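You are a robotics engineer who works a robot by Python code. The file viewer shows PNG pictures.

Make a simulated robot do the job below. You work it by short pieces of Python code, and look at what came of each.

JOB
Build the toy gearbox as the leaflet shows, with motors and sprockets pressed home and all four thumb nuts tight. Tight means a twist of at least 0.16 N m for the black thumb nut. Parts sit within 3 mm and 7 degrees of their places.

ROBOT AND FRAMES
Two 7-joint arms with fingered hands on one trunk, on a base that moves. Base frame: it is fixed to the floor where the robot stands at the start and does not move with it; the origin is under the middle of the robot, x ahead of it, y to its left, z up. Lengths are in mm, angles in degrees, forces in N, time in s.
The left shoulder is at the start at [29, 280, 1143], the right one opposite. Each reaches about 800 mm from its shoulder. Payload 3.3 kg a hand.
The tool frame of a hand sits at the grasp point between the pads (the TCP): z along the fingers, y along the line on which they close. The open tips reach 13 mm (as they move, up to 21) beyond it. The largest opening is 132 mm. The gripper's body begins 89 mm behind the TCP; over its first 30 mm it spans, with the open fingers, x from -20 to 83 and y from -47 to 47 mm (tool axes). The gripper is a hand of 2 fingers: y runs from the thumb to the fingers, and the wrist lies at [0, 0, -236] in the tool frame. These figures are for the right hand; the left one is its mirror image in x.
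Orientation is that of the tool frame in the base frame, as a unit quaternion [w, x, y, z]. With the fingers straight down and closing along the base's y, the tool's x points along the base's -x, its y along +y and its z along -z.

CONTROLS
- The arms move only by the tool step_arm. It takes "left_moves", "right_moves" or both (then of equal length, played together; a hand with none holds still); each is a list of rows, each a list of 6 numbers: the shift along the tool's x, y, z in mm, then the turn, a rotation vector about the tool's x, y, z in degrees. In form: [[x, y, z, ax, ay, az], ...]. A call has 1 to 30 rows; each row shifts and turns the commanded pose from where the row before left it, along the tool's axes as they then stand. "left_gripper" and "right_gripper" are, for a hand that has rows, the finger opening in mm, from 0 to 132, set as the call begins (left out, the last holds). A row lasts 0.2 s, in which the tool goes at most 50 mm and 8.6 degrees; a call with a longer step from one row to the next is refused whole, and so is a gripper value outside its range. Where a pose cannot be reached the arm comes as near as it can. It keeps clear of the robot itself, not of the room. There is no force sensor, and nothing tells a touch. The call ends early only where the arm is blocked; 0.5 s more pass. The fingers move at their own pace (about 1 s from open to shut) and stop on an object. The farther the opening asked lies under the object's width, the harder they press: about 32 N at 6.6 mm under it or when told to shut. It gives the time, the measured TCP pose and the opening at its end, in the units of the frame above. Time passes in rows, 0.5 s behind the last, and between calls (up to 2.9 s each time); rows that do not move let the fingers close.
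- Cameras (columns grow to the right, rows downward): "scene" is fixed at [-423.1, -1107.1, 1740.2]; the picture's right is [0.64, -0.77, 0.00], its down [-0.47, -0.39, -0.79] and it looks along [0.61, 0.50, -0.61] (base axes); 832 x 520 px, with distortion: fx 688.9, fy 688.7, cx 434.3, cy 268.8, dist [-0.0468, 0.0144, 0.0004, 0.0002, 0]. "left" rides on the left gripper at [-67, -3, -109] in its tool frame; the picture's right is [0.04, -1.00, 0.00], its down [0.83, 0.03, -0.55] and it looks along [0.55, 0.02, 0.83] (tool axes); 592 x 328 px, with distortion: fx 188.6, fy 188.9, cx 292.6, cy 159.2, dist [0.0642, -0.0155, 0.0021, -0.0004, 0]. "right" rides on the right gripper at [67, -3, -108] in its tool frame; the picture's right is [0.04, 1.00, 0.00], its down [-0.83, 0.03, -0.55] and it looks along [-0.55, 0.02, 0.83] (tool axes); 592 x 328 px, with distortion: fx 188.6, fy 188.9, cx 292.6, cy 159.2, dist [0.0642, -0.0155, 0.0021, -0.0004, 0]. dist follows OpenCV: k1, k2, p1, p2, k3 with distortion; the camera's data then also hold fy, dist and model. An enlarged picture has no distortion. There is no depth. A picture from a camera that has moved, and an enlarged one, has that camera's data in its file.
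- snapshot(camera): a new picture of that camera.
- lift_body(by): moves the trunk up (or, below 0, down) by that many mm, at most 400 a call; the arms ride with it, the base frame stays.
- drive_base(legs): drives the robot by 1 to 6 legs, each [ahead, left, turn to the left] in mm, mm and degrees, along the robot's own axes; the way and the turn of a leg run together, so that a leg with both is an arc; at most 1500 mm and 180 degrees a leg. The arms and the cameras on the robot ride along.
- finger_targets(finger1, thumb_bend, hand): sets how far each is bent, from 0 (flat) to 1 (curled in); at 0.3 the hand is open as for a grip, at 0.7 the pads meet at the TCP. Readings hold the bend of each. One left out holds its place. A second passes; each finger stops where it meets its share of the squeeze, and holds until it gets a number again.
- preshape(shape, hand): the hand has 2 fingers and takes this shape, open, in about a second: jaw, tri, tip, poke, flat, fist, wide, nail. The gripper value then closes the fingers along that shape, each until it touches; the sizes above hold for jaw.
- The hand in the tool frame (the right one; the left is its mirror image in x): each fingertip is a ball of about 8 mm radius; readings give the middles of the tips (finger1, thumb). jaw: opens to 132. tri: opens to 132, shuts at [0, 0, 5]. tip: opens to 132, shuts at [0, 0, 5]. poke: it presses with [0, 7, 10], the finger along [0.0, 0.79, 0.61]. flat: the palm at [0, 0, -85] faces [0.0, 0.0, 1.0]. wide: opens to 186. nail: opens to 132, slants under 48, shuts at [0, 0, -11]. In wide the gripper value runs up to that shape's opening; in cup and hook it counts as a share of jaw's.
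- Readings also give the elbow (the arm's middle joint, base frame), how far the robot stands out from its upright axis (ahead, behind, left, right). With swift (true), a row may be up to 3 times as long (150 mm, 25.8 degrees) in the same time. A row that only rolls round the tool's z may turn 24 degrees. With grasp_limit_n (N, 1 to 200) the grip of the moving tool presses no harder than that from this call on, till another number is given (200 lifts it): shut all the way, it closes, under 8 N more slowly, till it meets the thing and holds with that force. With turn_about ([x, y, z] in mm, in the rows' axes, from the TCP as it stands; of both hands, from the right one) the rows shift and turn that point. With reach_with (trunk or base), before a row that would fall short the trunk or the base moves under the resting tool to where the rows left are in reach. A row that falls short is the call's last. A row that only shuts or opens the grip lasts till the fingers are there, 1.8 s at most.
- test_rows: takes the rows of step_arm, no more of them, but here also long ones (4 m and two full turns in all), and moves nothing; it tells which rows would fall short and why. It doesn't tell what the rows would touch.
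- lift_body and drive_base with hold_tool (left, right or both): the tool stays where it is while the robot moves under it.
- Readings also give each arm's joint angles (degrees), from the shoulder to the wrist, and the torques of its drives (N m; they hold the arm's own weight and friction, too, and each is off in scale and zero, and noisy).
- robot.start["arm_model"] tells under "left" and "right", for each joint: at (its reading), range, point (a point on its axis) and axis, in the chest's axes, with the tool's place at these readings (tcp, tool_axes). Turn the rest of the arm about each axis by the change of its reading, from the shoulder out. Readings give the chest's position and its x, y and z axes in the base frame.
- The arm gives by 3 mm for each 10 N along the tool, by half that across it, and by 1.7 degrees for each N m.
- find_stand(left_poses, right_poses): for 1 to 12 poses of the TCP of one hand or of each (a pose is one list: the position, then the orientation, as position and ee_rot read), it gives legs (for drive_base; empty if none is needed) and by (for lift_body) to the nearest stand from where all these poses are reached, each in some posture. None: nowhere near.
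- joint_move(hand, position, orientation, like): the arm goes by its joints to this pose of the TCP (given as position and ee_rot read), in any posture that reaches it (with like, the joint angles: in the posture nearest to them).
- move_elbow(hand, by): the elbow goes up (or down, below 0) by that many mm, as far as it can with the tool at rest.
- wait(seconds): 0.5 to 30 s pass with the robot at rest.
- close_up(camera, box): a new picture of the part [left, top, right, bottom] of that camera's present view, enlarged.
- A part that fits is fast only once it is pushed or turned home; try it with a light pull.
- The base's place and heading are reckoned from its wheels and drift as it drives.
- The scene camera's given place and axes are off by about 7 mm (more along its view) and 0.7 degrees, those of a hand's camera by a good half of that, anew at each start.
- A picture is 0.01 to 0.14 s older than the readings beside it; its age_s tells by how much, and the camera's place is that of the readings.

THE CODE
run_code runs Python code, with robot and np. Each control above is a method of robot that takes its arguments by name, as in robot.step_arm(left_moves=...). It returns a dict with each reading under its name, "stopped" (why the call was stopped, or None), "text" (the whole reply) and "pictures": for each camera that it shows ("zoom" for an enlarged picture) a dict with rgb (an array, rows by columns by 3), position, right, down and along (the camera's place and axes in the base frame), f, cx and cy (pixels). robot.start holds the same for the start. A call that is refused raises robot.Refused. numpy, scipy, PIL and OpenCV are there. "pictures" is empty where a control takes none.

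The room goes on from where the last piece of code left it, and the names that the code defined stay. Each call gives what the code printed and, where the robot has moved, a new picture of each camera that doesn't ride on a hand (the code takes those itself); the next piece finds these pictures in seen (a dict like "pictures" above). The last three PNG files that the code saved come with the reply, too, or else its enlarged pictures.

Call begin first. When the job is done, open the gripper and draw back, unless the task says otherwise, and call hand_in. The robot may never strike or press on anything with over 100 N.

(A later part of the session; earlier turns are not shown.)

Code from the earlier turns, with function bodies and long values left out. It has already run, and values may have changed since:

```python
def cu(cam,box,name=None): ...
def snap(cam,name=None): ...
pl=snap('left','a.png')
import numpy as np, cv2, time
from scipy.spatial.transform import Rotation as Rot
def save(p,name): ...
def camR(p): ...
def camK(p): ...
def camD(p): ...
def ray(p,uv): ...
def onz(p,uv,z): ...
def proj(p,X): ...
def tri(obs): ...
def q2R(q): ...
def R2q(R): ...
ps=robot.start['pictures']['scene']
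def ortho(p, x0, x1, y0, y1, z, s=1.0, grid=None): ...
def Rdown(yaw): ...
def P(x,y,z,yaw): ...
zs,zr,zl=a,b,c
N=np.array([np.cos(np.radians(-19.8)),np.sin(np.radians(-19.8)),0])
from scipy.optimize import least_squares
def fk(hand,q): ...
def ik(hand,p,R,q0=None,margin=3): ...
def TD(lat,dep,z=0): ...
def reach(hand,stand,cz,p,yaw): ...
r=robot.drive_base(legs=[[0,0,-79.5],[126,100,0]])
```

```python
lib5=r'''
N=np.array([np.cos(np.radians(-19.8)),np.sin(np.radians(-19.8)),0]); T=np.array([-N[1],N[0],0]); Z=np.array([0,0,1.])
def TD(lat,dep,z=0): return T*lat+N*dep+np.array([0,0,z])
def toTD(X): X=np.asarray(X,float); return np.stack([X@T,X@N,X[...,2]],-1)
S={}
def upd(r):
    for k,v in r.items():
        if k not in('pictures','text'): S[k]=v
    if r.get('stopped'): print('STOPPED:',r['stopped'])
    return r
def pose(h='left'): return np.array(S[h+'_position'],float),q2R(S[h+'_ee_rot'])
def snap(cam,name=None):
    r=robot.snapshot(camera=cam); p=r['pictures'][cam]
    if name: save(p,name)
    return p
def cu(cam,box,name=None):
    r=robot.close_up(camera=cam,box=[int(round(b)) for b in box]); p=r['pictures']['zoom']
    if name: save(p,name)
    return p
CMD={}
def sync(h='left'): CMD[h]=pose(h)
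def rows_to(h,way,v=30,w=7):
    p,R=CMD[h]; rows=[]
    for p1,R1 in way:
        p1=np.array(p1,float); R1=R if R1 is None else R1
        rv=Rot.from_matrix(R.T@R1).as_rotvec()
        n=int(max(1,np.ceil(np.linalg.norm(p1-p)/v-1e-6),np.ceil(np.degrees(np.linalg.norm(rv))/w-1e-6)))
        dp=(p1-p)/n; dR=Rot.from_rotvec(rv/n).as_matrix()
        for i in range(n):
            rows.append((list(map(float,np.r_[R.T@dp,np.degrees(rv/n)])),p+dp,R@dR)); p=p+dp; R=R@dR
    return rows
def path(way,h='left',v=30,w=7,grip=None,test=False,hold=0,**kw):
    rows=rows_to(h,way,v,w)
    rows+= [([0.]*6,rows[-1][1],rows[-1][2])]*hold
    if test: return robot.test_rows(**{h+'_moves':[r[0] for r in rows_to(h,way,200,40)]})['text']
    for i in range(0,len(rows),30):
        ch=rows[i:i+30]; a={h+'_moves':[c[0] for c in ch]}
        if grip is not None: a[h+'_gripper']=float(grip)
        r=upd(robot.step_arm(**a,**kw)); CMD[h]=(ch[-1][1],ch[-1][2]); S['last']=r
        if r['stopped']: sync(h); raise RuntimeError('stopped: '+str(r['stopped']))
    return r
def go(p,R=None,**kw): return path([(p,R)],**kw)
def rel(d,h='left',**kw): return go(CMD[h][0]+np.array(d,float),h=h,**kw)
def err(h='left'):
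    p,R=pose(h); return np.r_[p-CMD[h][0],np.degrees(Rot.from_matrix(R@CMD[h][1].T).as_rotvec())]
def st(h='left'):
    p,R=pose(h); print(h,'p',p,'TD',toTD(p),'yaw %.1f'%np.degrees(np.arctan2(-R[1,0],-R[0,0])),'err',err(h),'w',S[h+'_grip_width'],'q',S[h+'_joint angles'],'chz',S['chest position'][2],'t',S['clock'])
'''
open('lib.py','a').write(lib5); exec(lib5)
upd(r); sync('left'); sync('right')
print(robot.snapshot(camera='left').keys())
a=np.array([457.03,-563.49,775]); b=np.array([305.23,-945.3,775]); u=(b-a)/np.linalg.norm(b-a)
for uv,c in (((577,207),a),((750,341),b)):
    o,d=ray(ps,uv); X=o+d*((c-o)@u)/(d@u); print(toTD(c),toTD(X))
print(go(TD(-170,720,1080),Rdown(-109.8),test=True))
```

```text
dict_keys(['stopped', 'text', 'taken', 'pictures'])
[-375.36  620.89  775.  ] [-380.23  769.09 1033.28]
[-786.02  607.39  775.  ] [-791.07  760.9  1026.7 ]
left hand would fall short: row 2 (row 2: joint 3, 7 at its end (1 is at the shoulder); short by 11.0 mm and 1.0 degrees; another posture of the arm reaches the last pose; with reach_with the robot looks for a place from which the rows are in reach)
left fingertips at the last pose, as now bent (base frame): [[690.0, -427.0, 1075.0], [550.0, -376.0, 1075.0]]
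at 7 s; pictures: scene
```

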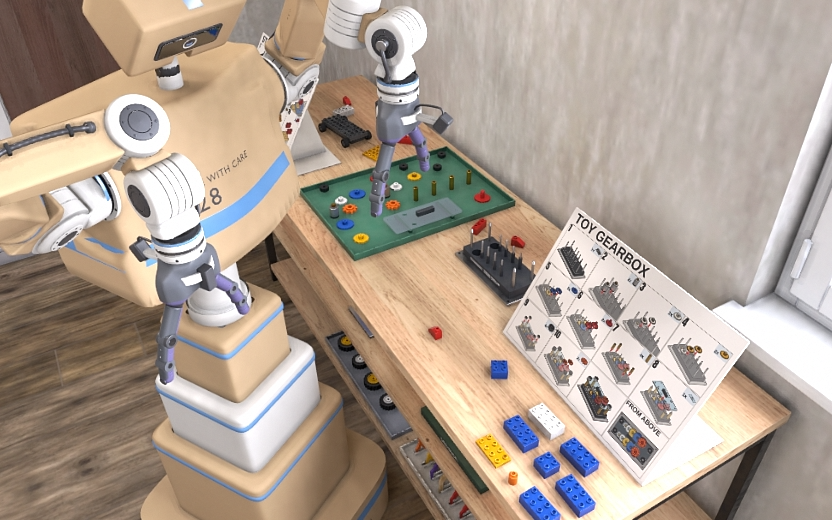

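```python
way=[(TD(-250,560,1160),Rdown(-10)),(TD(-150,720,1060),Rdown(70.2))]
print(path(way,test=True))
path(way); st()
pA=snap('left','a.png')
```

```text
every row is in reach
left fingertips at the last pose, as now bent (base frame): [[558.0, -358.0, 1055.0], [698.0, -408.0, 1055.0]]
left p [ 628.2 -383.4 1059.4] TD [-147.94  720.93 1059.4 ] yaw 70.2 err [ 1.58  1.62 -0.6   0.06  0.32  0.01] w 131.9 q [145.8, 50.4, -142.7, 97.2, -80.2, 30.7, 3.6] chz 1222.7 t 11.8
at 12 s; pictures: scene, a.png
```

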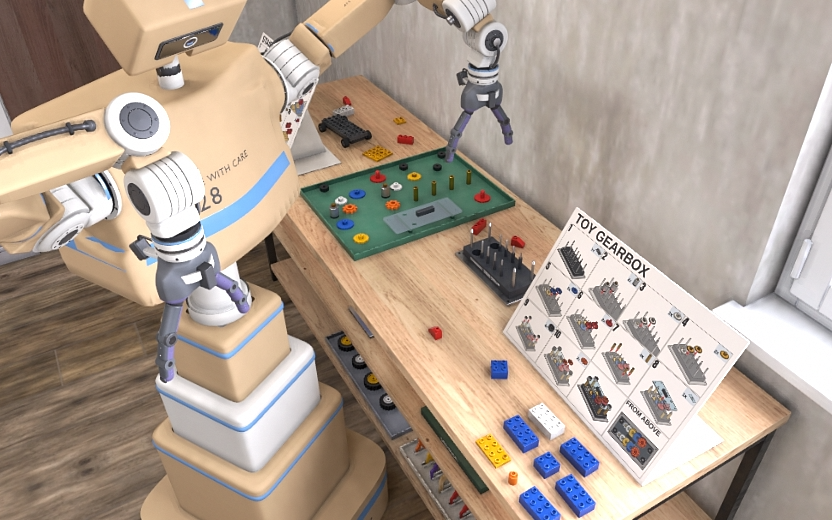

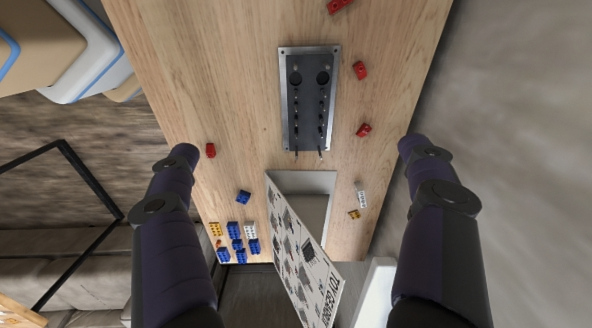

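```python
print(toTD(S['left_elbow']))
go(TD(-150,720,920),Rdown(70.2)); st(); print(toTD(S['left_elbow']))
pB=snap('left','a.png')
zB=cu('left',[160,20,440,230],'b.png'); print({k:v for k,v in zB.items() if k!='rgb'})
```

```text
[  54.32  655.98 1373.4 ]
left p [ 628.8 -382.1  920.1] TD [-146.51  721.06  920.1 ] yaw 70.0 err [ 2.18  2.92  0.1  -0.16  0.03 -0.15] w 131.9 q [119.9, 59.0, -132.4, 100.6, -70.4, 10.9, 7.6] chz 1222.5 t 14.0
[  48.08  690.32 1288.8 ]
{'position': array([ 651.3, -321.6, 1028.5]), 'right': array([ 0.92, -0.38, -0.  ]), 'down': array([-0.32, -0.77,  0.56]), 'along': array([-0.21, -0.51, -0.83]), 'f': 301.1, 'cx': 284.8, 'cy': 216.4, 'age_s': 0.034}
at 14 s; pictures: scene, a.png, b.png
```

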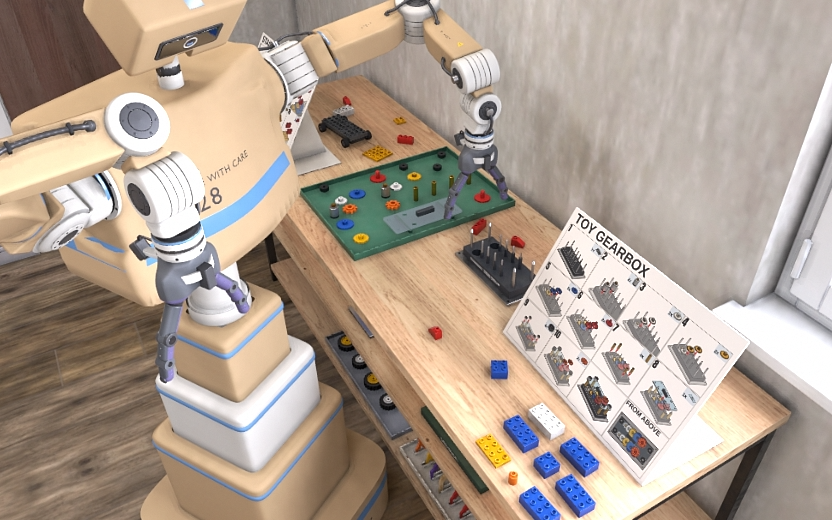

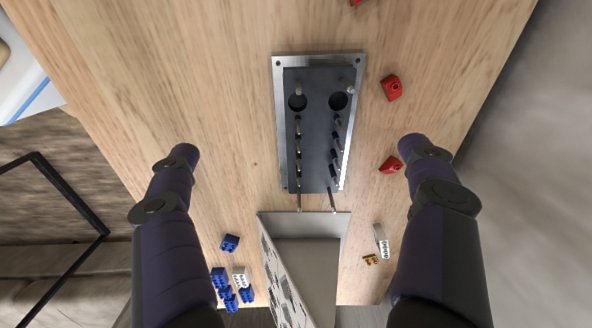

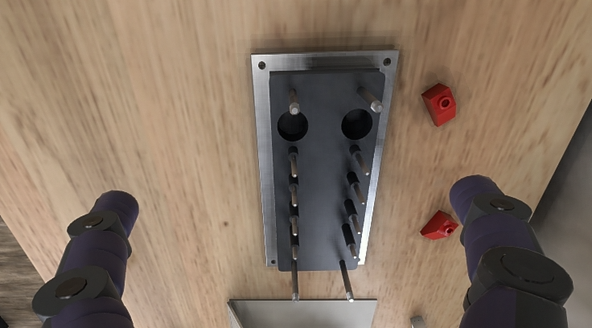

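```python
lib6=r'''
def hires(cam,box,s=3,name=None,h=None):
    W,H=(832,520) if cam=='scene' else (592,328)
    tw,th=W/s,H/s; l,t,r_,b=box
    l=max(0,l);t=max(0,t);r_=min(W,r_);b=min(H,b)
    nx=max(1,int(np.ceil((r_-l-tw)/(tw*0.9)-1e-6))+1); ny=max(1,int(np.ceil((b-t-th)/(th*0.88)-1e-6))+1)
    xs=np.linspace(l,r_-tw,nx) if nx>1 else [np.clip((l+r_-tw)/2,0,W-tw)]
    ys=np.linspace(t,b-th,ny) if ny>1 else [np.clip((t+b-th)/2,0,H-th)]
    tiles=[cu(cam,[x,y,x+tw,y+th]) for y in ys for x in xs]
    if len(tiles)==1: out=dict(tiles[0])
    else:
        F=(688.9 if cam=='scene' else 188.6)*s
        ext=np.array([[-p['cx']/p['f'],-p['cy']/p['f'],(p['rgb'].shape[1]-1-p['cx'])/p['f'],(p['rgb'].shape[0]-1-p['cy'])/p['f']] for p in tiles])*F
        x0,y0=np.floor(ext[:,:2].min(0)); x1,y1=np.ceil(ext[:,2:].max(0)); w,hh=int(x1-x0),int(y1-y0)
        acc=np.zeros((hh,w,3)); ws=np.zeros((hh,w))
        for p in tiles:
            k=F/p['f']; M=np.array([[k,0,-k*p['cx']-x0],[0,k,-k*p['cy']-y0]])
            H_,W_=p['rgb'].shape[:2]
            wy=np.minimum(np.arange(H_),np.arange(H_)[::-1])[:,None]; wx=np.minimum(np.arange(W_),np.arange(W_)[::-1])[None]
            wt=cv2.warpAffine((np.clip(wy,0,30)*np.clip(wx,0,30)).astype('f4'),M,(w,hh))
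            acc+=cv2.warpAffine(p['rgb'].astype('f4'),M,(w,hh),flags=cv2.INTER_CUBIC,borderMode=cv2.BORDER_REPLICATE)*wt[...,None]; ws+=wt
        out=dict(tiles[0]); out.update(rgb=np.clip(acc/np.maximum(ws,1e-6)[...,None],0,255).astype('u1'),f=F,cx=-x0,cy=-y0)
    if cam!='scene':
        out['tp'],out['tR']=pose(cam); out['cam']=cam; out['raw']=(np.array(out['position']),camR(out))
        if cam in CAL: recal(out)
    if name: save(out,name)
    return out
CAL=globals().get('CAL',{})
def recal(p):
    t,R=CAL[p['cam']]; p['position']=p['tp']+p['tR']@t; M=p['tR']@R; p['right'],p['down'],p['along']=M.T
    return p
'''
open('lib.py','a').write(lib6); exec(lib6)
t0=time.time(); z=hires('left',[200,20,420,230],4,'a.png'); print(time.time()-t0,z['rgb'].shape)
print(z['tR'].T@(z['raw'][0]-z['tp']), np.round(z['tR'].T@z['raw'][1],4).tolist())
print(S['left_ee_rot'],z['right'].tolist(),z['position'].tolist())
```

```text
4.945180177688599 (825, 866, 3)
[ -64.24   -0.56 -108.58] [[0.042, 0.8326, 0.5523], [-0.9991, 0.0342, 0.0243], [0.0014, -0.5528, 0.8333]]
[-0.001, -0.574, 0.819, -0.001] [0.9248, -0.3804, -0.0008] [651.3, -321.6, 1028.5]
at 14 s; pictures: a.png
```

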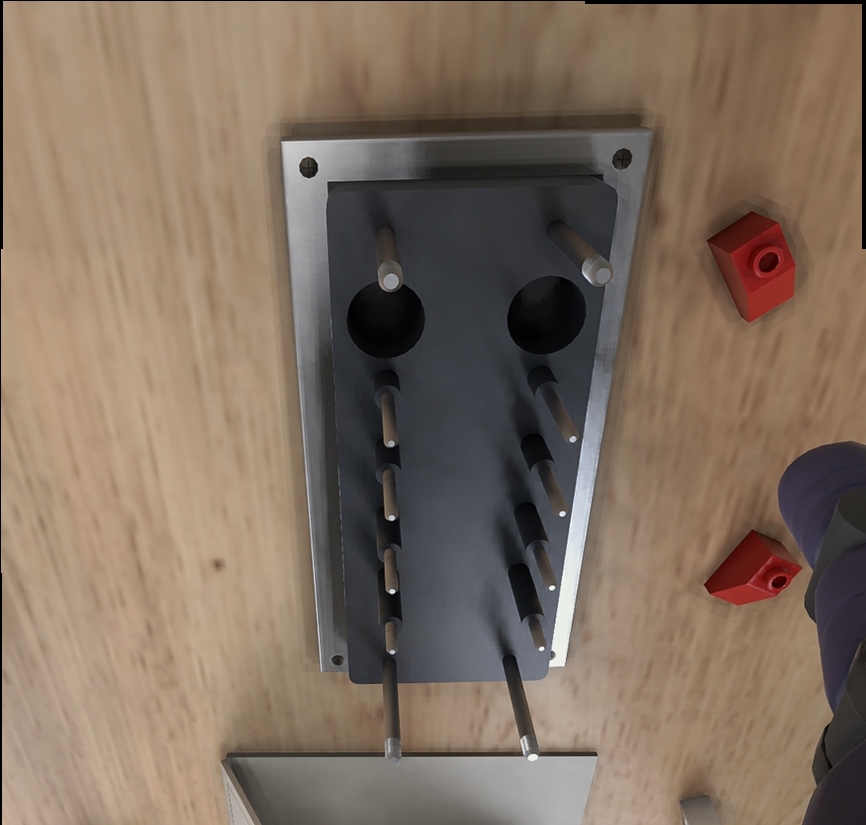

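```python
def probe():
    p,R=pose(); c=snap('left'); print(p,S['left_ee_rot'],'err',err(),'cam in tool',R.T@(c['position']-p),c['position'],S['clock'])
for i in range(3):
    upd(robot.wait(seconds=0.5)); probe()
for d in ([0,0,1],[0,0,-1],[0,0,5],[0,0,-5],[5,0,0],[-5,0,0],[0,5,0],[0,-5,0]):
    rel(d); print(d); probe(); upd(robot.wait(seconds=1)); probe()
```

```text
[ 629.1 -382.4  920.4] [-0.001, -0.574, 0.819, -0.001] err [ 2.48  2.62  0.4  -0.16  0.03 -0.15] cam in tool [ -64.12   -0.5  -108.58] [ 651.5 -322.  1028.8] 14.5
[ 629.  -382.4  920.4] [-0.001, -0.574, 0.819, -0.001] err [ 2.38  2.62  0.4  -0.16  0.03 -0.15] cam in tool [ -64.15   -0.59 -108.58] [ 651.5 -322.  1028.8] 15.0
[ 629.1 -382.4  920.4] [-0.001, -0.574, 0.819, -0.001] err [ 2.48  2.62  0.4  -0.16  0.03 -0.15] cam in tool [ -64.12   -0.5  -108.58] [ 651.5 -322.  1028.8] 15.5
[0, 0, 1]
[ 627.9 -383.2  923.3] [-0.001, -0.574, 0.819, -0.001] err [ 1.28  1.82  2.3  -0.16  0.03 -0.15] cam in tool [ -64.56   -4.06 -107.58] [ 653.8 -323.6 1030.7] 15.9
[ 628.  -383.2  923.3] [-0.001, -0.574, 0.819, -0.001] err [ 1.38  1.82  2.3  -0.16  0.03 -0.15] cam in tool [ -64.56   -4.06 -107.58] [ 653.9 -323.6 1030.7] 16.9
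[0, 0, -1]
[ 627.9 -383.1  921. ] [-0.001, -0.574, 0.819, -0.001] err [ 1.28  1.92  1.   -0.16  0.03 -0.15] cam in tool [ -66.14   -2.85 -108.68] [ 653.2 -321.6 1029.5] 17.3
[ 627.9 -383.   921. ] [-0.001, -0.574, 0.819, -0.001] err [ 1.28  2.02  1.   -0.16  0.03 -0.15] cam in tool [ -66.05   -2.88 -108.68] [ 653.2 -321.6 1029.5] 18.3
[0, 0, 5]
[ 628.9 -384.1  926.1] [-0.001, -0.574, 0.819, -0.001] err [ 2.28  0.92  1.1  -0.16  0.03 -0.15] cam in tool [ -64.63   -1.91 -108.08] [ 652.8 -323.7 1034. ] 19.0
[ 629.  -384.   925.8] [-0.001, -0.574, 0.819, -0.001] err [ 2.38  1.02  0.8  -0.16  0.03 -0.15] cam in tool [ -64.54   -1.94 -108.18] [ 652.9 -323.7 1033.8] 20.0
[0, 0, -5]
[ 627.2 -382.6  920.7] [-0.001, -0.574, 0.819, -0.001] err [ 0.58  2.42  0.7  -0.16  0.03 -0.15] cam in tool [ -64.95   -3.39 -107.88] [ 652.6 -322.4 1028.4] 20.7
[ 627.3 -382.8  921.1] [-0.001, -0.574, 0.819, -0.001] err [ 0.68  2.22  1.1  -0.16  0.03 -0.15] cam in tool [ -64.89   -3.52 -107.78] [ 652.8 -322.7 1028.7] 21.7
[5, 0, 0]
[ 633.4 -384.   920.7] [-0.001, -0.574, 0.819, -0.001] err [ 1.78  1.02  0.7  -0.16  0.03 -0.15] cam in tool [ -66.51   -1.54 -109.18] [ 657.6 -321.7 1029.7] 22.2
[ 632.5 -383.4  920.7] [-0.001, -0.574, 0.819, -0.001] err [ 0.88  1.62  0.7  -0.16  0.03 -0.15] cam in tool [ -66.01   -2.79 -108.68] [ 657.7 -322.  1029.2] 23.2
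[-5, 0, 0]
[ 627.3 -386.2  920.8] [0.0, -0.574, 0.819, -0.001] err [ 0.68 -1.18  0.8  -0.09 -0.07 -0.15] cam in tool [ -69.05   -2.3  -108.28] [ 652.9 -321.9 1029. ] 23.8
[ 627.6 -386.   920.7] [-0.001, -0.574, 0.819, -0.001] err [ 0.98 -0.98  0.7  -0.16  0.03 -0.15] cam in tool [ -68.91   -2.27 -108.29] [ 653.3 -321.7 1028.8] 24.8
[0, 5, 0]
[ 628.9 -377.9  919.9] [-0.001, -0.574, 0.819, -0.001] err [ 2.28  2.12 -0.1  -0.16  0.03 -0.15] cam in tool [ -64.4    -1.57 -108.88] [ 652.4 -317.6 1028.6] 25.4
[ 628.8 -378.2  919.9] [-0.001, -0.574, 0.819, -0.001] err [ 2.18  1.82 -0.1  -0.16  0.03 -0.15] cam in tool [ -64.34   -1.7  -108.88] [ 652.4 -318.  1028.6] 26.4
[0, -5, 0]
[ 627.3 -384.1  920.8] [-0.001, -0.574, 0.819, -0.001] err [ 0.68  0.92  0.8  -0.16  0.03 -0.15] cam in tool [ -66.4    -2.12 -109.58] [ 652.  -322.1 1030.2] 27.2
[ 627.4 -384.1  920.8] [-0.001, -0.574, 0.819, -0.001] err [ 0.78  0.92  0.8  -0.16  0.03 -0.15] cam in tool [ -66.5    -2.08 -109.58] [ 652.1 -322.  1030.2] 28.2
at 28 s; pictures: scene
```

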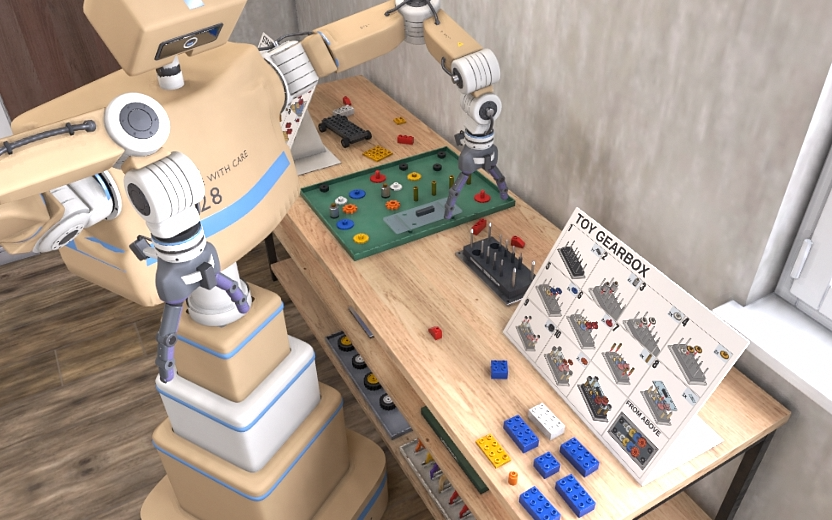

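```python
lib7=r'''
def view(box=(100,0,490,260),s=3,name=None,cam='left',settle=0.5):
    if settle: upd(robot.wait(seconds=settle))
    z=hires(cam,box,s,name); z['cmd']=(CMD[cam][0].copy(),CMD[cam][1].copy()); z['q']=list(S[cam+'_joint angles']); z['chest']=(S['chest position'],S['chest axes']); z['w']=S[cam+'_grip_width']
    return z
def Rt(yaw,ax=0,ay=0): return Rdown(yaw)@Rot.from_rotvec([ax,ay,0],degrees=True).as_matrix()
'''
open('lib.py','a').write(lib7); exec(lib7)
V=[]
plan=[((-100,745,890),70,0,0),((-170,745,890),70,0,0),((-230,745,895),70,0,0),((-180,710,895),115,0,0),((-180,730,895),160,0,0),((-190,730,900),205,0,0)]
for td,yaw,ax,ay in plan:
    t=go(TD(*td),Rt(yaw,ax,ay),test=True)
    if not t.startswith('every'): print(td,yaw,t); continue
    go(TD(*td),Rt(yaw,ax,ay)); V.append(view()); st()
save(V[1],'a.png'); save(V[4],'b.png')
```

```text
left p [ 667.8 -344.3  890.4] TD [-97.74 744.95 890.4 ] yaw 70.0 err [ 0.72  2.15  0.4  -0.16  0.03  0.05] w 131.9 q [116.3, 68.9, -131.4, 99.3, -70.9, 5.8, -2.3] chz 1223.2 t 29.6
left p [ 645.2 -411.1  891.1] TD [-168.24  746.31  891.1 ] yaw 70.0 err [ 1.83  1.21  1.1  -0.16  0.03  0.05] w 131.9 q [109.7, 55.1, -127.9, 88.1, -67.7, 11.1, 1.2] chz 1223.2 t 31.7
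left p [ 624.3 -467.4  895.5] TD [-228.29  745.72  895.5 ] yaw 70.0 err [ 1.25  1.36  0.5  -0.07  0.09  0.05] w 131.9 q [104.3, 43.5, -123.3, 73.3, -69.2, 15.8, -0.6] chz 1224.5 t 33.2
left p [ 609.1 -408.5  896.4] TD [-178.02  711.46  896.4 ] yaw 114.9 err [ 2.05  1.36  1.4  -0.06 -0.1  -0.09] w 131.9 q [106.8, 55.6, -118.5, 95.3, -73.7, 7.0, 53.0] chz 1218.7 t 35.7
left p [ 626.7 -415.2  896.1] TD [-178.37  730.29  896.1 ] yaw 159.7 err [ 0.83  1.44  1.1   0.13  0.09 -0.28] w 131.9 q [104.5, 55.5, -116.9, 89.0, -74.3, 7.9, 92.1] chz 1222.0 t 38.1
left p [ 622.6 -423.2  901.9] TD [-187.28  729.15  901.9 ] yaw -155.0 err [ 0.12  2.85  1.9  -0.17 -0.27 -0.04] w 131.9 q [103.8, 53.9, -114.5, 87.4, -76.0, 7.8, 137.3] chz 1221.1 t 40.3
at 40 s; pictures: scene, a.png, b.png
```

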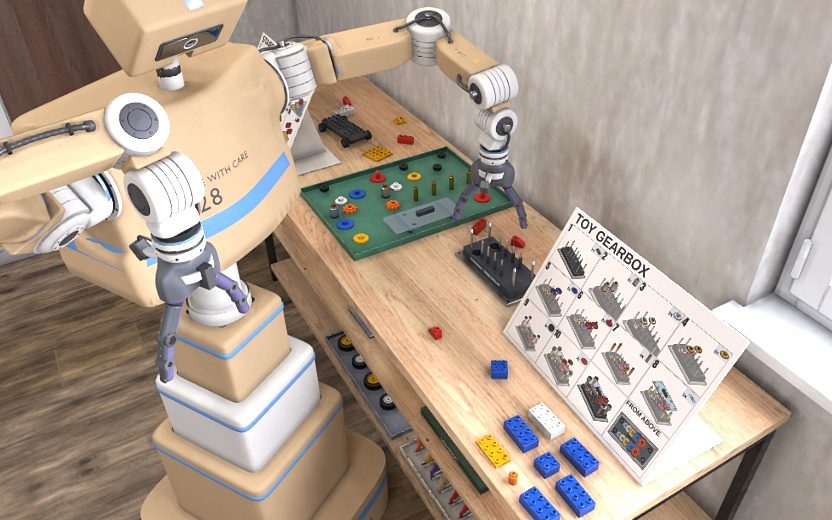

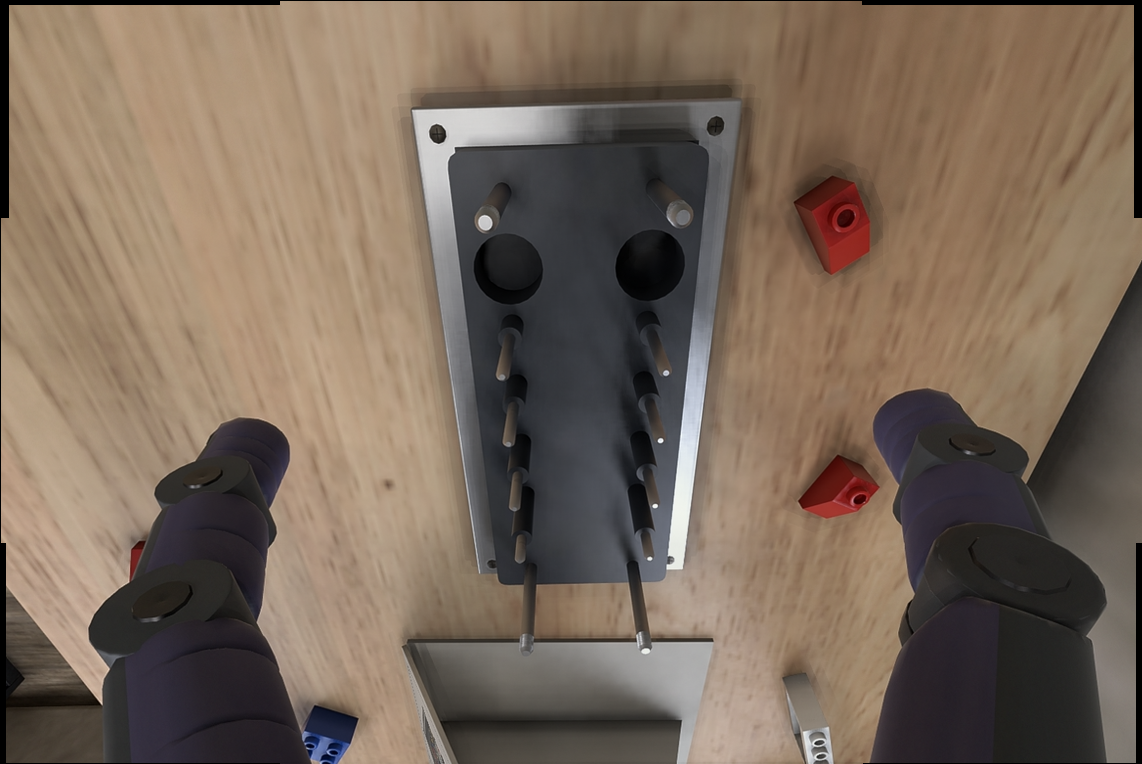

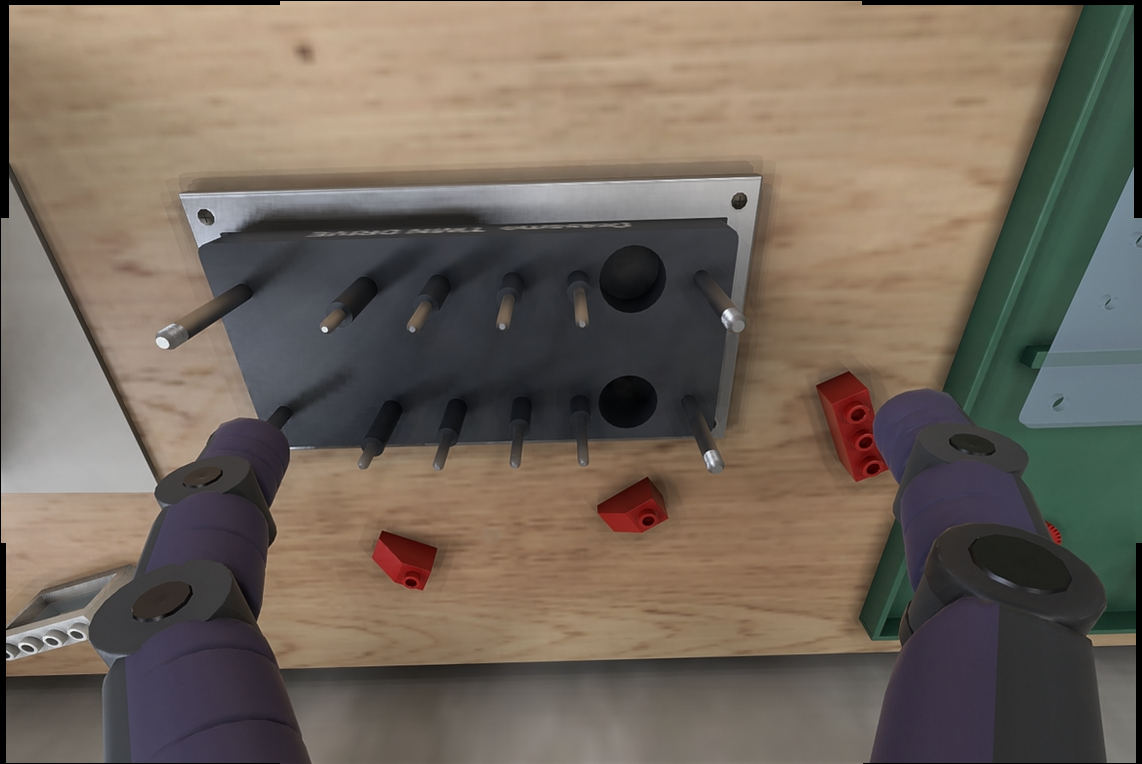

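```python
plan=[((-170,745,900),70,0,15),((-170,745,900),70,0,-15),((-170,745,905),70,15,0),((-170,745,905),70,-15,0),((-180,760,895),25,0,0),((-180,745,895),-20,0,0),((-170,740,895),-65,0,0),((-170,745,960),70,0,0)]
for td,yaw,ax,ay in plan:
    t=go(TD(*td),Rt(yaw,ax,ay),test=True)
    if not t.startswith('every'): print(td,yaw,t); continue
    go(TD(*td),Rt(yaw,ax,ay)); V.append(view()); st()
import pickle; pickle.dump(V,open('V.pk','wb'))
save(V[-3],'a.png')
```

```text
left p [ 643.6 -410.6  900.4] TD [-168.31  744.64  900.4 ] yaw 70.0 err [ 0.23  1.71  0.4  -0.08  0.1   0.03] w 131.9 q [112.8, 72.0, -124.3, 100.3, -60.3, 4.8, -2.3] chz 1220.4 t 45.6
left p [ 643.2 -410.8  900.5] TD [-168.64  744.33  900.5 ] yaw 70.0 err [-0.17  1.51  0.5   0.09 -0.09 -0.06] w 131.9 q [105.8, 37.5, -130.5, 69.2, -80.2, 21.3, -4.0] chz 1220.0 t 47.6
left p [ 645.1 -410.6  904.6] TD [-167.81  746.05  904.6 ] yaw 69.7 err [ 1.73  1.71 -0.4   0.07  0.14 -0.28] w 131.9 q [111.9, 55.2, -125.3, 104.3, -73.7, -7.5, 16.0] chz 1219.7 t 49.4
left p [ 645.2 -410.9  904.7] TD [-168.05  746.24  904.7 ] yaw 69.6 err [ 1.83  1.41 -0.3   0.06 -0.31 -0.4 ] w 131.9 q [106.0, 49.4, -127.3, 64.6, -74.8, 33.6, -17.3] chz 1219.7 t 51.4
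left p [ 654.6 -425.5  895.5] TD [-178.61  760.03  895.5 ] yaw 24.7 err [ 0.5   1.3   0.5  -0.14  0.09 -0.29] w 131.9 q [111.4, 52.2, -130.0, 82.6, -67.5, 15.0, -46.5] chz 1216.2 t 53.7
left p [ 640.5 -420.3  896. ] TD [-178.49  745.01  896.  ] yaw -20.0 err [ 0.52  1.42  1.    0.11 -0.02 -0.04] w 131.9 q [108.9, 53.5, -125.8, 86.0, -69.2, 11.8, -89.0] chz 1222.3 t 56.1
left p [ 639.6 -408.6  895.8] TD [-167.79  740.2   895.8 ] yaw -65.1 err [ 0.93  2.02  0.8  -0.16 -0.04 -0.09] w 131.9 q [111.4, 55.3, -128.3, 90.2, -68.4, 11.1, -132.3] chz 1220.6 t 58.3
left p [ 642.5 -411.   962. ] TD [-169.06  743.74  962.  ] yaw 70.0 err [-0.87  1.31  2.   -0.16  0.03  0.05] w 131.9 q [119.5, 55.4, -125.2, 89.3, -78.7, 15.7, 0.2] chz 1223.5 t 63.2
at 63 s; pictures: scene, a.png
```

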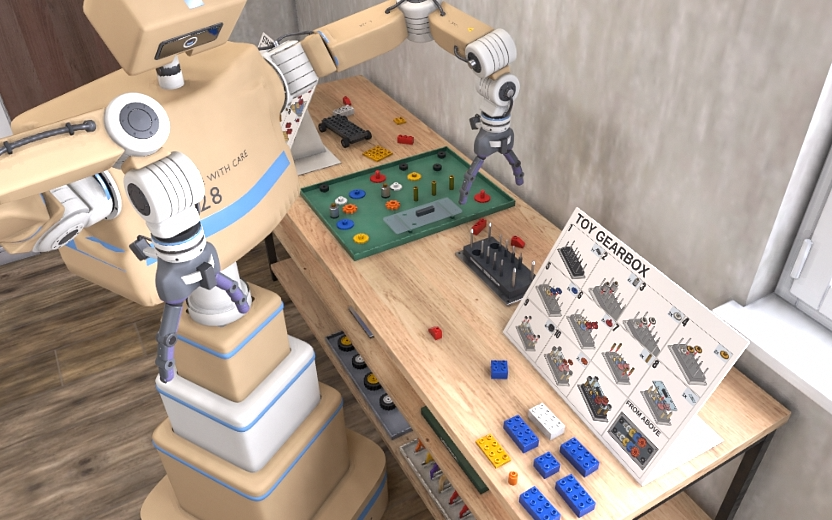

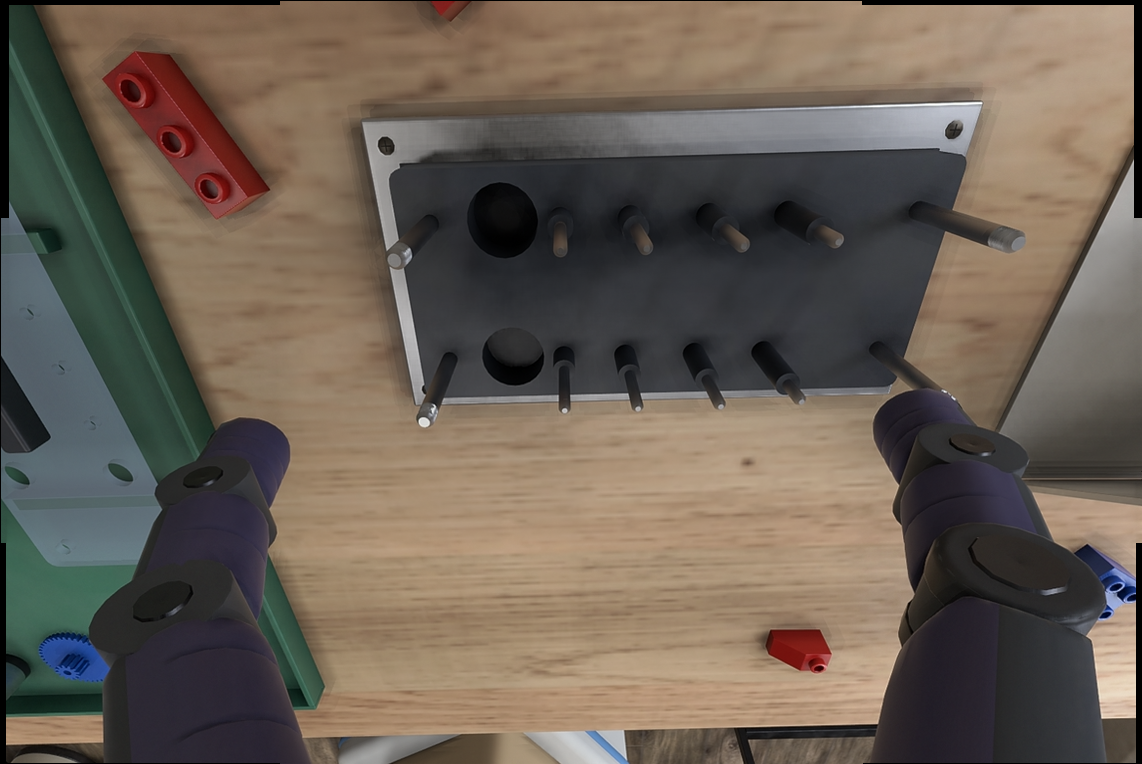

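```python
X,e=tri([(V[1],(388,484)),(V[4],(304,52)),(V[11],(747,462))]); print(toTD(X),e)
lib8=r'''
def orthoTD(p,l0,l1,d0,d1,z,s=2.0):
    # picture: up = depth, left = +lat ; pixel (c,r) -> lat=l1-c/s, dep=d1-r/s
    Rc=camR(p); K=camK(p); o=np.array(p['position'])
    H=K@Rc.T@np.array([-T/s,-N/s,TD(l1,d1,z)-o]).T
    return cv2.warpPerspective(p['rgb'],H,(int((l1-l0)*s),int((d1-d0)*s)),flags=cv2.INTER_CUBIC|cv2.WARP_INVERSE_MAP)
'''
open('lib.py','a').write(lib8); exec(lib8)
zt=X[2]
O=[orthoTD(v,-380,0,520,930,zt,2) for v in V]
def hp(im):
    g=cv2.cvtColor(im,cv2.COLOR_RGB2GRAY).astype('f4')+1; g=np.log(g); return cv2.GaussianBlur(g,(0,0),1.0)-cv2.GaussianBlur(g,(0,0),6)
def woodmask(im):
    hsv=cv2.cvtColor(cv2.GaussianBlur(im,(0,0),1.5),cv2.COLOR_RGB2HSV); m=(hsv[...,0]>=8)&(hsv[...,0]<=22)&(hsv[...,1]>50)&(hsv[...,1]<170)&(hsv[...,2]>75)
    return cv2.erode(m.astype('u1'),np.ones((17,17),'u1'))
HP=[hp(o) for o in O]; WM=[woodmask(o) for o in O]
save(np.hstack([O[1],O[4]*WM[4][...,None]]),'a.png')
```

```text
[-267.36  648.94  758.71] [1.07 1.31 0.66]
at 63 s; pictures: a.png
```

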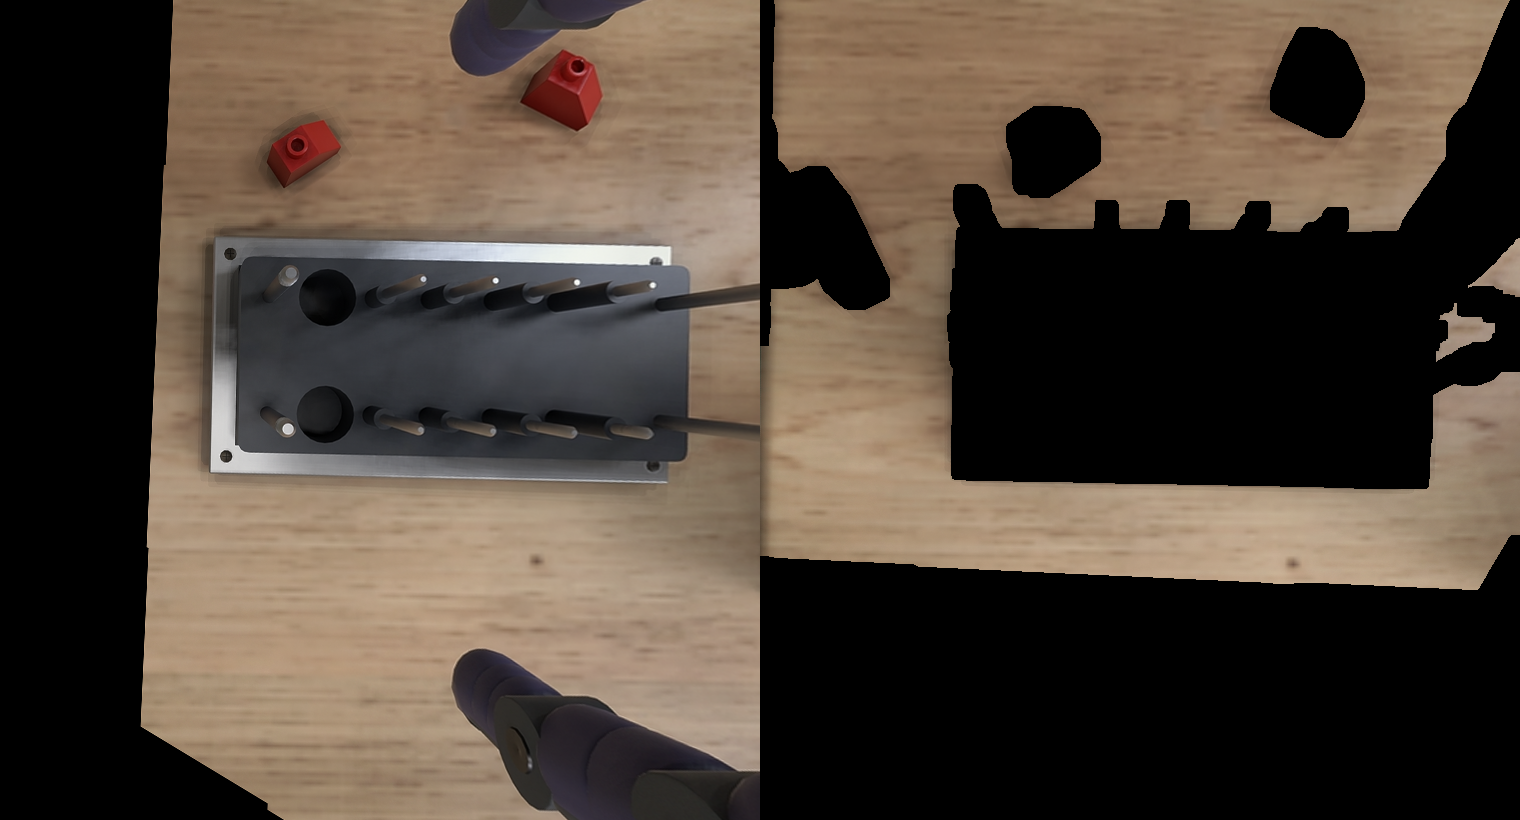

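```python
def match(A,B,c,r,hw=22,sr=14):
    t=A[r-hw:r+hw+1,c-hw:c+hw+1]; s=B[r-hw-sr:r+hw+sr+1,c-hw-sr:c+hw+sr+1]
    m=cv2.matchTemplate(s,t,cv2.TM_CCOEFF_NORMED); j,i=np.unravel_index(m.argmax(),m.shape)
    if min(i,j)<1 or max(i,j)>=2*sr: return None
    dx=(m[j,i-1]-m[j,i+1])/(2*(m[j,i-1]-2*m[j,i]+m[j,i+1])); dy=(m[j-1,i]-m[j+1,i])/(2*(m[j-1,i]-2*m[j,i]+m[j+1,i]))
    return i+dx-sr,j+dy-sr,m[j,i]
obs=[];P0=[]
for r_ in range(40,780,36):
    for c_ in range(40,720,36):
        ok=[k for k in range(len(V)) if WM[k][r_-24:r_+25,c_-24:c_+25].all()]
        if len(ok)<3: continue
        Xw=TD(-c_/2,930-r_/2,zt)
        ref=min(ok,key=lambda k:np.linalg.norm(V[k]['position']-Xw)); o=[]
        for k in ok:
            m=(0,0,1) if k==ref else match(HP[ref],HP[k],c_,r_)
            if m and m[2]>0.8: o.append((k,len(P0),*proj(V[k],TD(-(c_+m[0])/2,930-(r_+m[1])/2,zt))[0]))
        if len(o)>=3: obs+=o; P0.append(Xw[:2])
obs=np.array(obs); P0=np.array(P0); print(len(P0),np.bincount(obs[:,0].astype(int)))
from scipy.sparse import lil_matrix
t_nom=np.mean([v['tR'].T@(v['raw'][0]-v['tp']) for v in V],0); R_nom=Rot.from_matrix([v['tR'].T@v['raw'][1] for v in V]).mean().as_matrix(); print(t_nom)
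t_nom=np.array([-67,-3,-109.])
nv=len(V); ki=obs[:,0].astype(int); pi=obs[:,1].astype(int)
F_=np.array([v['f'] for v in V]); C_=np.array([[v['cx'],v['cy']] for v in V])
# tool pose prior: camera-axes reading for rotation; commanded position + const offset
toolR=[v['raw'][1]@R_nom.T for v in V]
off0=np.mean([(v['tp']+v['raw'][0]-toolR[i]@t_nom)/2-v['cmd'][0] for i,v in enumerate(V)],0); print('off',off0)
def unpack(x): return x[:3],x[3:6],x[6:9],x[9],x[10:10+6*nv].reshape(nv,6),x[10+6*nv:].reshape(-1,2)
def cams(x):
    dt,dr,pl_,fs,dv,P=unpack(x); out=[]
    for i,v in enumerate(V):
        R=Rot.from_rotvec(dv[i,3:],degrees=True).as_matrix()@toolR[i]; p=v['cmd'][0]+off0+dv[i,:3]
        out.append((p+R@(t_nom+dt),R@R_nom@Rot.from_rotvec(dr,degrees=True).as_matrix()))
    return out
def res(x):
    dt,dr,pl_,fs,dv,P=unpack(x); cs=cams(x); o=np.array([c[0] for c in cs]); R=np.array([c[1] for c in cs])
    X=np.c_[P,pl_[0]+(P-[640,-410])@pl_[1:]/1000][pi]; c=np.einsum('ni,nij->nj',X-o[ki],R[ki])
    uv=c[:,:2]/c[:,2:]*(F_[ki]*(1+fs/100))[:,None]+C_[ki]
    return np.r_[((uv-obs[:,2:])/0.5).ravel(),(dv[:,:3]/0.5).ravel(),(dv[:,3:]/0.1).ravel(),dt/5,fs/1]
x0=np.r_[np.zeros(6),zt,0,0,0,np.zeros(6*nv),P0.ravel()]
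n=len(res(x0)); J=lil_matrix((n,len(x0))); J[:,:10]=1
for j in range(len(obs)):
    J[2*j:2*j+2,10+6*ki[j]:16+6*ki[j]]=1; J[2*j:2*j+2,10+6*nv+2*pi[j]:12+6*nv+2*pi[j]]=1
b=2*len(obs)
for i in range(nv):
    for a in range(3): J[b+3*i+a,10+6*i+a]=1; J[b+3*nv+3*i+a,13+6*i+a]=1
s=least_squares(res,x0,loss='soft_l1',x_scale='jac',max_nfev=40)
dt,dr,pl_,fs,dv,P=unpack(s.x); print('dt',dt,'dr',dr,'plane',pl_,'fs',fs); print(dv); print('rms px',np.sqrt(np.mean((s.fun[:b]*.5)**2)),np.median(abs(s.fun[:b]*.5)))
```

```text
217 [160 112  89 103  84 109 105 142  82 116 142 135 141 142]
[ -66.68   -2.97 -108.69]
off [0.88 1.21 0.63]
dt [2.16 3.75 4.66] dr [-0.03  0.19  0.37] plane [761.5  -1.   -0.2] fs 0.13339362960633214
[[ 0.18  0.15 -0.4   0.05  0.02  0.01]
 [ 0.37  0.28 -0.14  0.02 -0.05  0.04]
 [ 0.74 -0.03  0.23 -0.02 -0.03 -0.03]
 [ 0.93 -0.22  0.51 -0.08  0.02 -0.01]
 [ 0.46  0.31 -0.12  0.1  -0.07 -0.09]
 [-0.08 -0.23  0.11 -0.08 -0.01  0.03]
 [-0.44  0.11 -0.15  0.05 -0.01 -0.02]
 [-0.67  0.19  0.1  -0.02  0.04 -0.02]
 [ 0.04  0.07 -0.39 -0.03 -0.02 -0.01]
 [-0.2  -0.08 -0.25  0.1   0.05 -0.01]
 [-0.52  0.01 -0.12 -0.02  0.06 -0.03]
 [ 0.07 -0.1   0.15 -0.06  0.01  0.08]
 [ 0.   -0.32  0.11  0.02  0.01  0.05]
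 [-0.71 -0.14  0.4   0.   -0.02 -0.01]]
rms px 0.3236223133358945 0.07496710687817654
at 63 s; pictures: none, as the robot has not moved
```

```python
CAL['left']=(t_nom+dt,R_nom@Rot.from_rotvec(dr,degrees=True).as_matrix())
RNOM={'left':R_nom}; TNOM={'left':t_nom}
def setcam(v,o,R): v['position']=o; v['right'],v['down'],v['along']=R.T
for v,(o,R) in zip(V,cams(s.x)):
    setcam(v,o,R); v['f0']=v['f']; v['f']=v['f']*(1+fs/100)
FS=1+fs/100
ZT=761.5
# offset of the tracked command
rv=np.mean([Rot.from_matrix(toolR[i]@v['cmd'][1].T).as_rotvec() for i,v in enumerate(V)],0); print(np.degrees(rv))
CMD['left']=(CMD['left'][0]+off0,Rot.from_rotvec(rv).as_matrix()@CMD['left'][1])
tips={'PF0':(485,222),'PB0':(681,215),'F1':(501,376),'F2':(508,443),'F3':(514,507),'F4':(519,559),'B1':(666,372),'B2':(660,440),'B3':(655,506),'B4':(649,558),'PF1':(526,651),'PB1':(646,650)}
tips4={'PF0':(738,324),'PB0':(716,466),'F1':(583,324),'F2':(503,326),'F3':(412,328),'F4':(325,329),'B1':(583,463),'B2':(515,464),'B3':(438,466),'B4':(364,465),'PF1':(163,343)}
tips11={'PF0':(424,421),'PB0':(395,260),'F1':(565,410),'F2':(638,408),'F3':(720,406),'F4':(801,401),'B1':(560,252),'B2':(646,250),'B3':(743,246),'B4':(837,242),'PB1':(1018,244)}
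PIN={}
for k in tips:
    o=[(V[1],tips[k])]+([(V[4],tips4[k])] if k in tips4 else [])+([(V[11],tips11[k])] if k in tips11 else [])
    X,e=tri(o); PIN[k]=X; print(k,toTD(X),e)
# check with the fingertips
v=V[1]; im=v['rgb'].copy(); t_,R_=CAL['left']
for ft in S['left_fingertips']:
    c=R_.T@(np.array(ft)-t_); uv=c[:2]/c[2]*v['f']+[v['cx'],v['cy']]; print(uv)
    a=np.linspace(0,2*np.pi,60); d=c/np.linalg.norm(c); e1=np.cross(d,[0,1,0]); e1/=np.linalg.norm(e1); e2=np.cross(d,e1)
    for k in a:
        cc=c+8*(np.cos(k)*e1+np.sin(k)*e2); cv2.circle(im,tuple((cc[:2]/cc[2]*v['f']+[v['cx'],v['cy']]).round().astype(int)),1,(0,255,0),-1)
save(im[300:620],'a.png')
```

```text
[-0.05 -0.   -0.1 ]
PF0 [-130.08  724.67  840.71] [0.2  0.23 0.08]
PB0 [-131.21  774.34  839.88] [0.21 0.06 0.16]
F1 [-174.89  723.69  835.89] [0.17 0.32 0.42]
F2 [-198.74  723.21  835.76] [0.07 0.3  0.36]
F3 [-225.7   722.46  835.36] [0.23 0.04 0.25]
F4 [-252.55  721.86  833.44] [0.36 0.19 0.34]
B1 [-176.17  773.36  835.77] [0.37 0.11 0.29]
B2 [-199.97  772.61  835.81] [0.38 0.36 0.27]
B3 [-226.87  772.15  835.76] [0.47 0.57 0.14]
B4 [-253.33  771.4   833.94] [0.35 0.7  0.36]
PF1 [-297.55  721.11  840.58] [0.26 0.26]
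PB1 [-298.4   770.63  841.73] [0.38 0.38]
[245.35 450.2 ]
[917.85 420.52]
at 63 s; pictures: a.png
```

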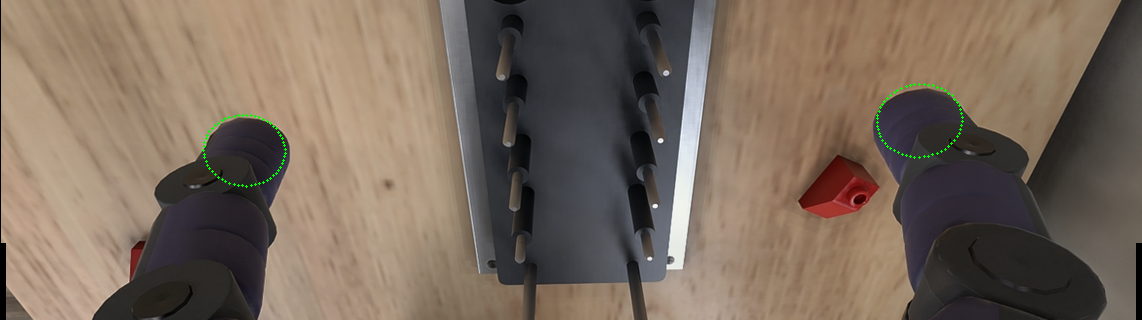

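```python
lib9=r'''
def setcam(v,o,R): v['position']=np.array(o); v['right'],v['down'],v['along']=R.T
def recal(p):
    cam=p['cam']; t,R=CAL[cam]; tR=p['raw'][1]@RNOM[cam].T
    a=p['tp']; b=p['raw'][0]-tR@TNOM[cam]; m=0.4*a+0.6*b
    if cam in CMD and np.linalg.norm(CMD[cam][0]-m)<2.2: m=0.55*CMD[cam][0]+0.45*m
    p['tp']=m; p['tR']=tR; setcam(p,m+tR@t,tR@R); p['f']*=FS if cam=='left' else 1
    return p
def hp(im):
    g=cv2.cvtColor(im,cv2.COLOR_RGB2GRAY).astype('f4')+1; g=np.log(g); return cv2.GaussianBlur(g,(0,0),1.0)-cv2.GaussianBlur(g,(0,0),6)
def woodmask(im):
    hsv=cv2.cvtColor(cv2.GaussianBlur(im,(0,0),1.5),cv2.COLOR_RGB2HSV); m=(hsv[...,0]>=8)&(hsv[...,0]<=20)&(hsv[...,1]>50)&(hsv[...,1]<170)&(hsv[...,2]>60)
    return cv2.erode(m.astype('u1'),np.ones((17,17),'u1'))
def match(A,B,c,r,hw=22,sr=14):
    t=A[r-hw:r+hw+1,c-hw:c+hw+1]; s=B[r-hw-sr:r+hw+sr+1,c-hw-sr:c+hw+sr+1]
    m=cv2.matchTemplate(s,t,cv2.TM_CCOEFF_NORMED); j,i=np.unravel_index(m.argmax(),m.shape)
    if min(i,j)<1 or max(i,j)>=2*sr: return None
    dx=(m[j,i-1]-m[j,i+1])/(2*(m[j,i-1]-2*m[j,i]+m[j,i+1])); dy=(m[j-1,i]-m[j+1,i])/(2*(m[j-1,i]-2*m[j,i]+m[j+1,i]))
    return i+dx-sr,j+dy-sr,m[j,i]
def pproj(p,X):
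    c=(np.atleast_2d(X)-p['position'])@camR(p); return c[:,:2]/c[:,2:]*p['f']+[p['cx'],p['cy']]
def localize(v,sr=10,verbose=True,sp=1.0,sa=0.15):
    o=orthoTD(v,-380,0,520,930,ZT,2); h=hp(o); m=woodmask(o)*MAPM; X=[];U=[]
    for r_ in range(24+sr,820-24-sr,20):
        for c_ in range(24+sr,760-24-sr,20):
            if not m[r_-20:r_+21,c_-20:c_+21].all(): continue
            k=match(MAP,h,c_,r_,20,sr)
            if k and k[2]>0.75: X.append(TD(-c_/2,930-r_/2,ZT)); U.append(TD(-(c_+k[0])/2,930-(r_+k[1])/2,ZT))
    if len(X)<8: print('localize: few',len(X)); return None
    X=np.array(X); U=pproj(v,np.array(U)); o0=v['position'].copy(); R0=camR(v)
    def f(x):
        c=(X-o0-x[:3])@(Rot.from_rotvec(x[3:],degrees=True).as_matrix()@R0)
        return np.r_[((c[:,:2]/c[:,2:]*v['f']+[v['cx'],v['cy']]-U)/(0.4*v['f']/566)).ravel(),2*x[:3]/sp,2*x[3:]/sa]
    s=least_squares(f,np.zeros(6),loss='soft_l1'); dR=Rot.from_rotvec(s.x[3:],degrees=True).as_matrix()
    setcam(v,o0+s.x[:3],dR@R0); t,R=CAL[v['cam']]; v['tR']=camR(v)@R.T; v['tp']=v['position']-v['tR']@t; v['loc']=s.x
    if verbose: print('loc n=%d'%len(X),s.x,'med %.2f'%np.median(abs(s.fun[:-6])*0.4), 'tp-cmd',v['tp']-v['cmd'][0] if 'cmd' in v else '')
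    return s.x
def circ(c,r,n=48,R=None):
    a=np.linspace(0,2*np.pi,n,endpoint=False); P=np.c_[np.cos(a),np.sin(a),0*a]*r
    return np.array(c)+(P if R is None else P@R.T)
def crop(v,X,hw,k=1,draw=(),hh=None,gain=1):
    uv=pproj(v,X)[0] if len(X)==3 else np.array(X,float); hh=hh or hw
    M=np.array([[k,0,k*(hw-uv[0])],[0,k,k*(hh-uv[1])]],float); im=cv2.warpAffine(v['rgb'],M,(int(2*hw*k),int(2*hh*k)),flags=cv2.INTER_CUBIC)
    if gain!=1: im=(255*(im/255.)**(1/gain)).astype('u1')
    for P in draw:
        for q in pproj(v,P):
            q=M@np.r_[q,1]; cv2.circle(im,(int(q[0]*16),int(q[1]*16)),12,(0,255,0),-1,cv2.LINE_AA,4)
    out=dict(v); out.update(rgb=im,f=v['f']*k,cx=k*v['cx']+M[0,2],cy=k*v['cy']+M[1,2]); return out
def tile(ims,nc):
    ims=[i['rgb'] if isinstance(i,dict) else i for i in ims]; H=max(i.shape[0] for i in ims); W=max(i.shape[1] for i in ims)
    out=np.zeros((H*int(np.ceil(len(ims)/nc)),W*nc,3),'u1')
    for j,i in enumerate(ims): out[(j//nc)*H:(j//nc)*H+i.shape[0],(j%nc)*W:(j%nc)*W+i.shape[1]]=i
    return out
'''
open('lib.py','a').write(lib9); exec(lib9)
O=[orthoTD(v,-380,0,520,930,ZT,2) for v in V]
acc=0;ws=0
cc,rr=np.meshgrid(np.arange(760),np.arange(820)); PW=T*(-cc/2)[...,None]+N*(930-rr/2)[...,None]+Z*ZT
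for v,o in zip(V,O):
    w=cv2.GaussianBlur(woodmask(o).astype('f4'),(0,0),2)*woodmask(o)*(200/np.linalg.norm(PW-v['position'],axis=-1))**4; acc=acc+hp(o)*w; ws=ws+w
MAP=(acc/np.maximum(ws,1e-6)).astype('f4'); MAPM=(ws>0.15).astype('u1')
for k in (0,4,11): localize(dict(V[k]))
save(np.clip(128+MAP*1500,0,255).astype('u1'),'a.png')
save(tile([crop(V[k],(PIN['F1']+PIN['B1'])/2+[0,0,-35],190,2,gain=1.6) for k in (1,4)],2),'b.png')
```

```text
loc n=547 [-0.02  0.02  0.02  0.   -0.01 -0.  ] med 0.10 tp-cmd [1.05 1.39 0.24]
loc n=315 [ 0.04 -0.08  0.13  0.02  0.02 -0.  ] med 0.09 tp-cmd [1.35 1.48 0.62]
loc n=430 [ 0.06 -0.17 -0.09  0.03  0.01 -0.  ] med 0.07 tp-cmd [0.99 1.01 0.71]
at 63 s; pictures: a.png, b.png
```

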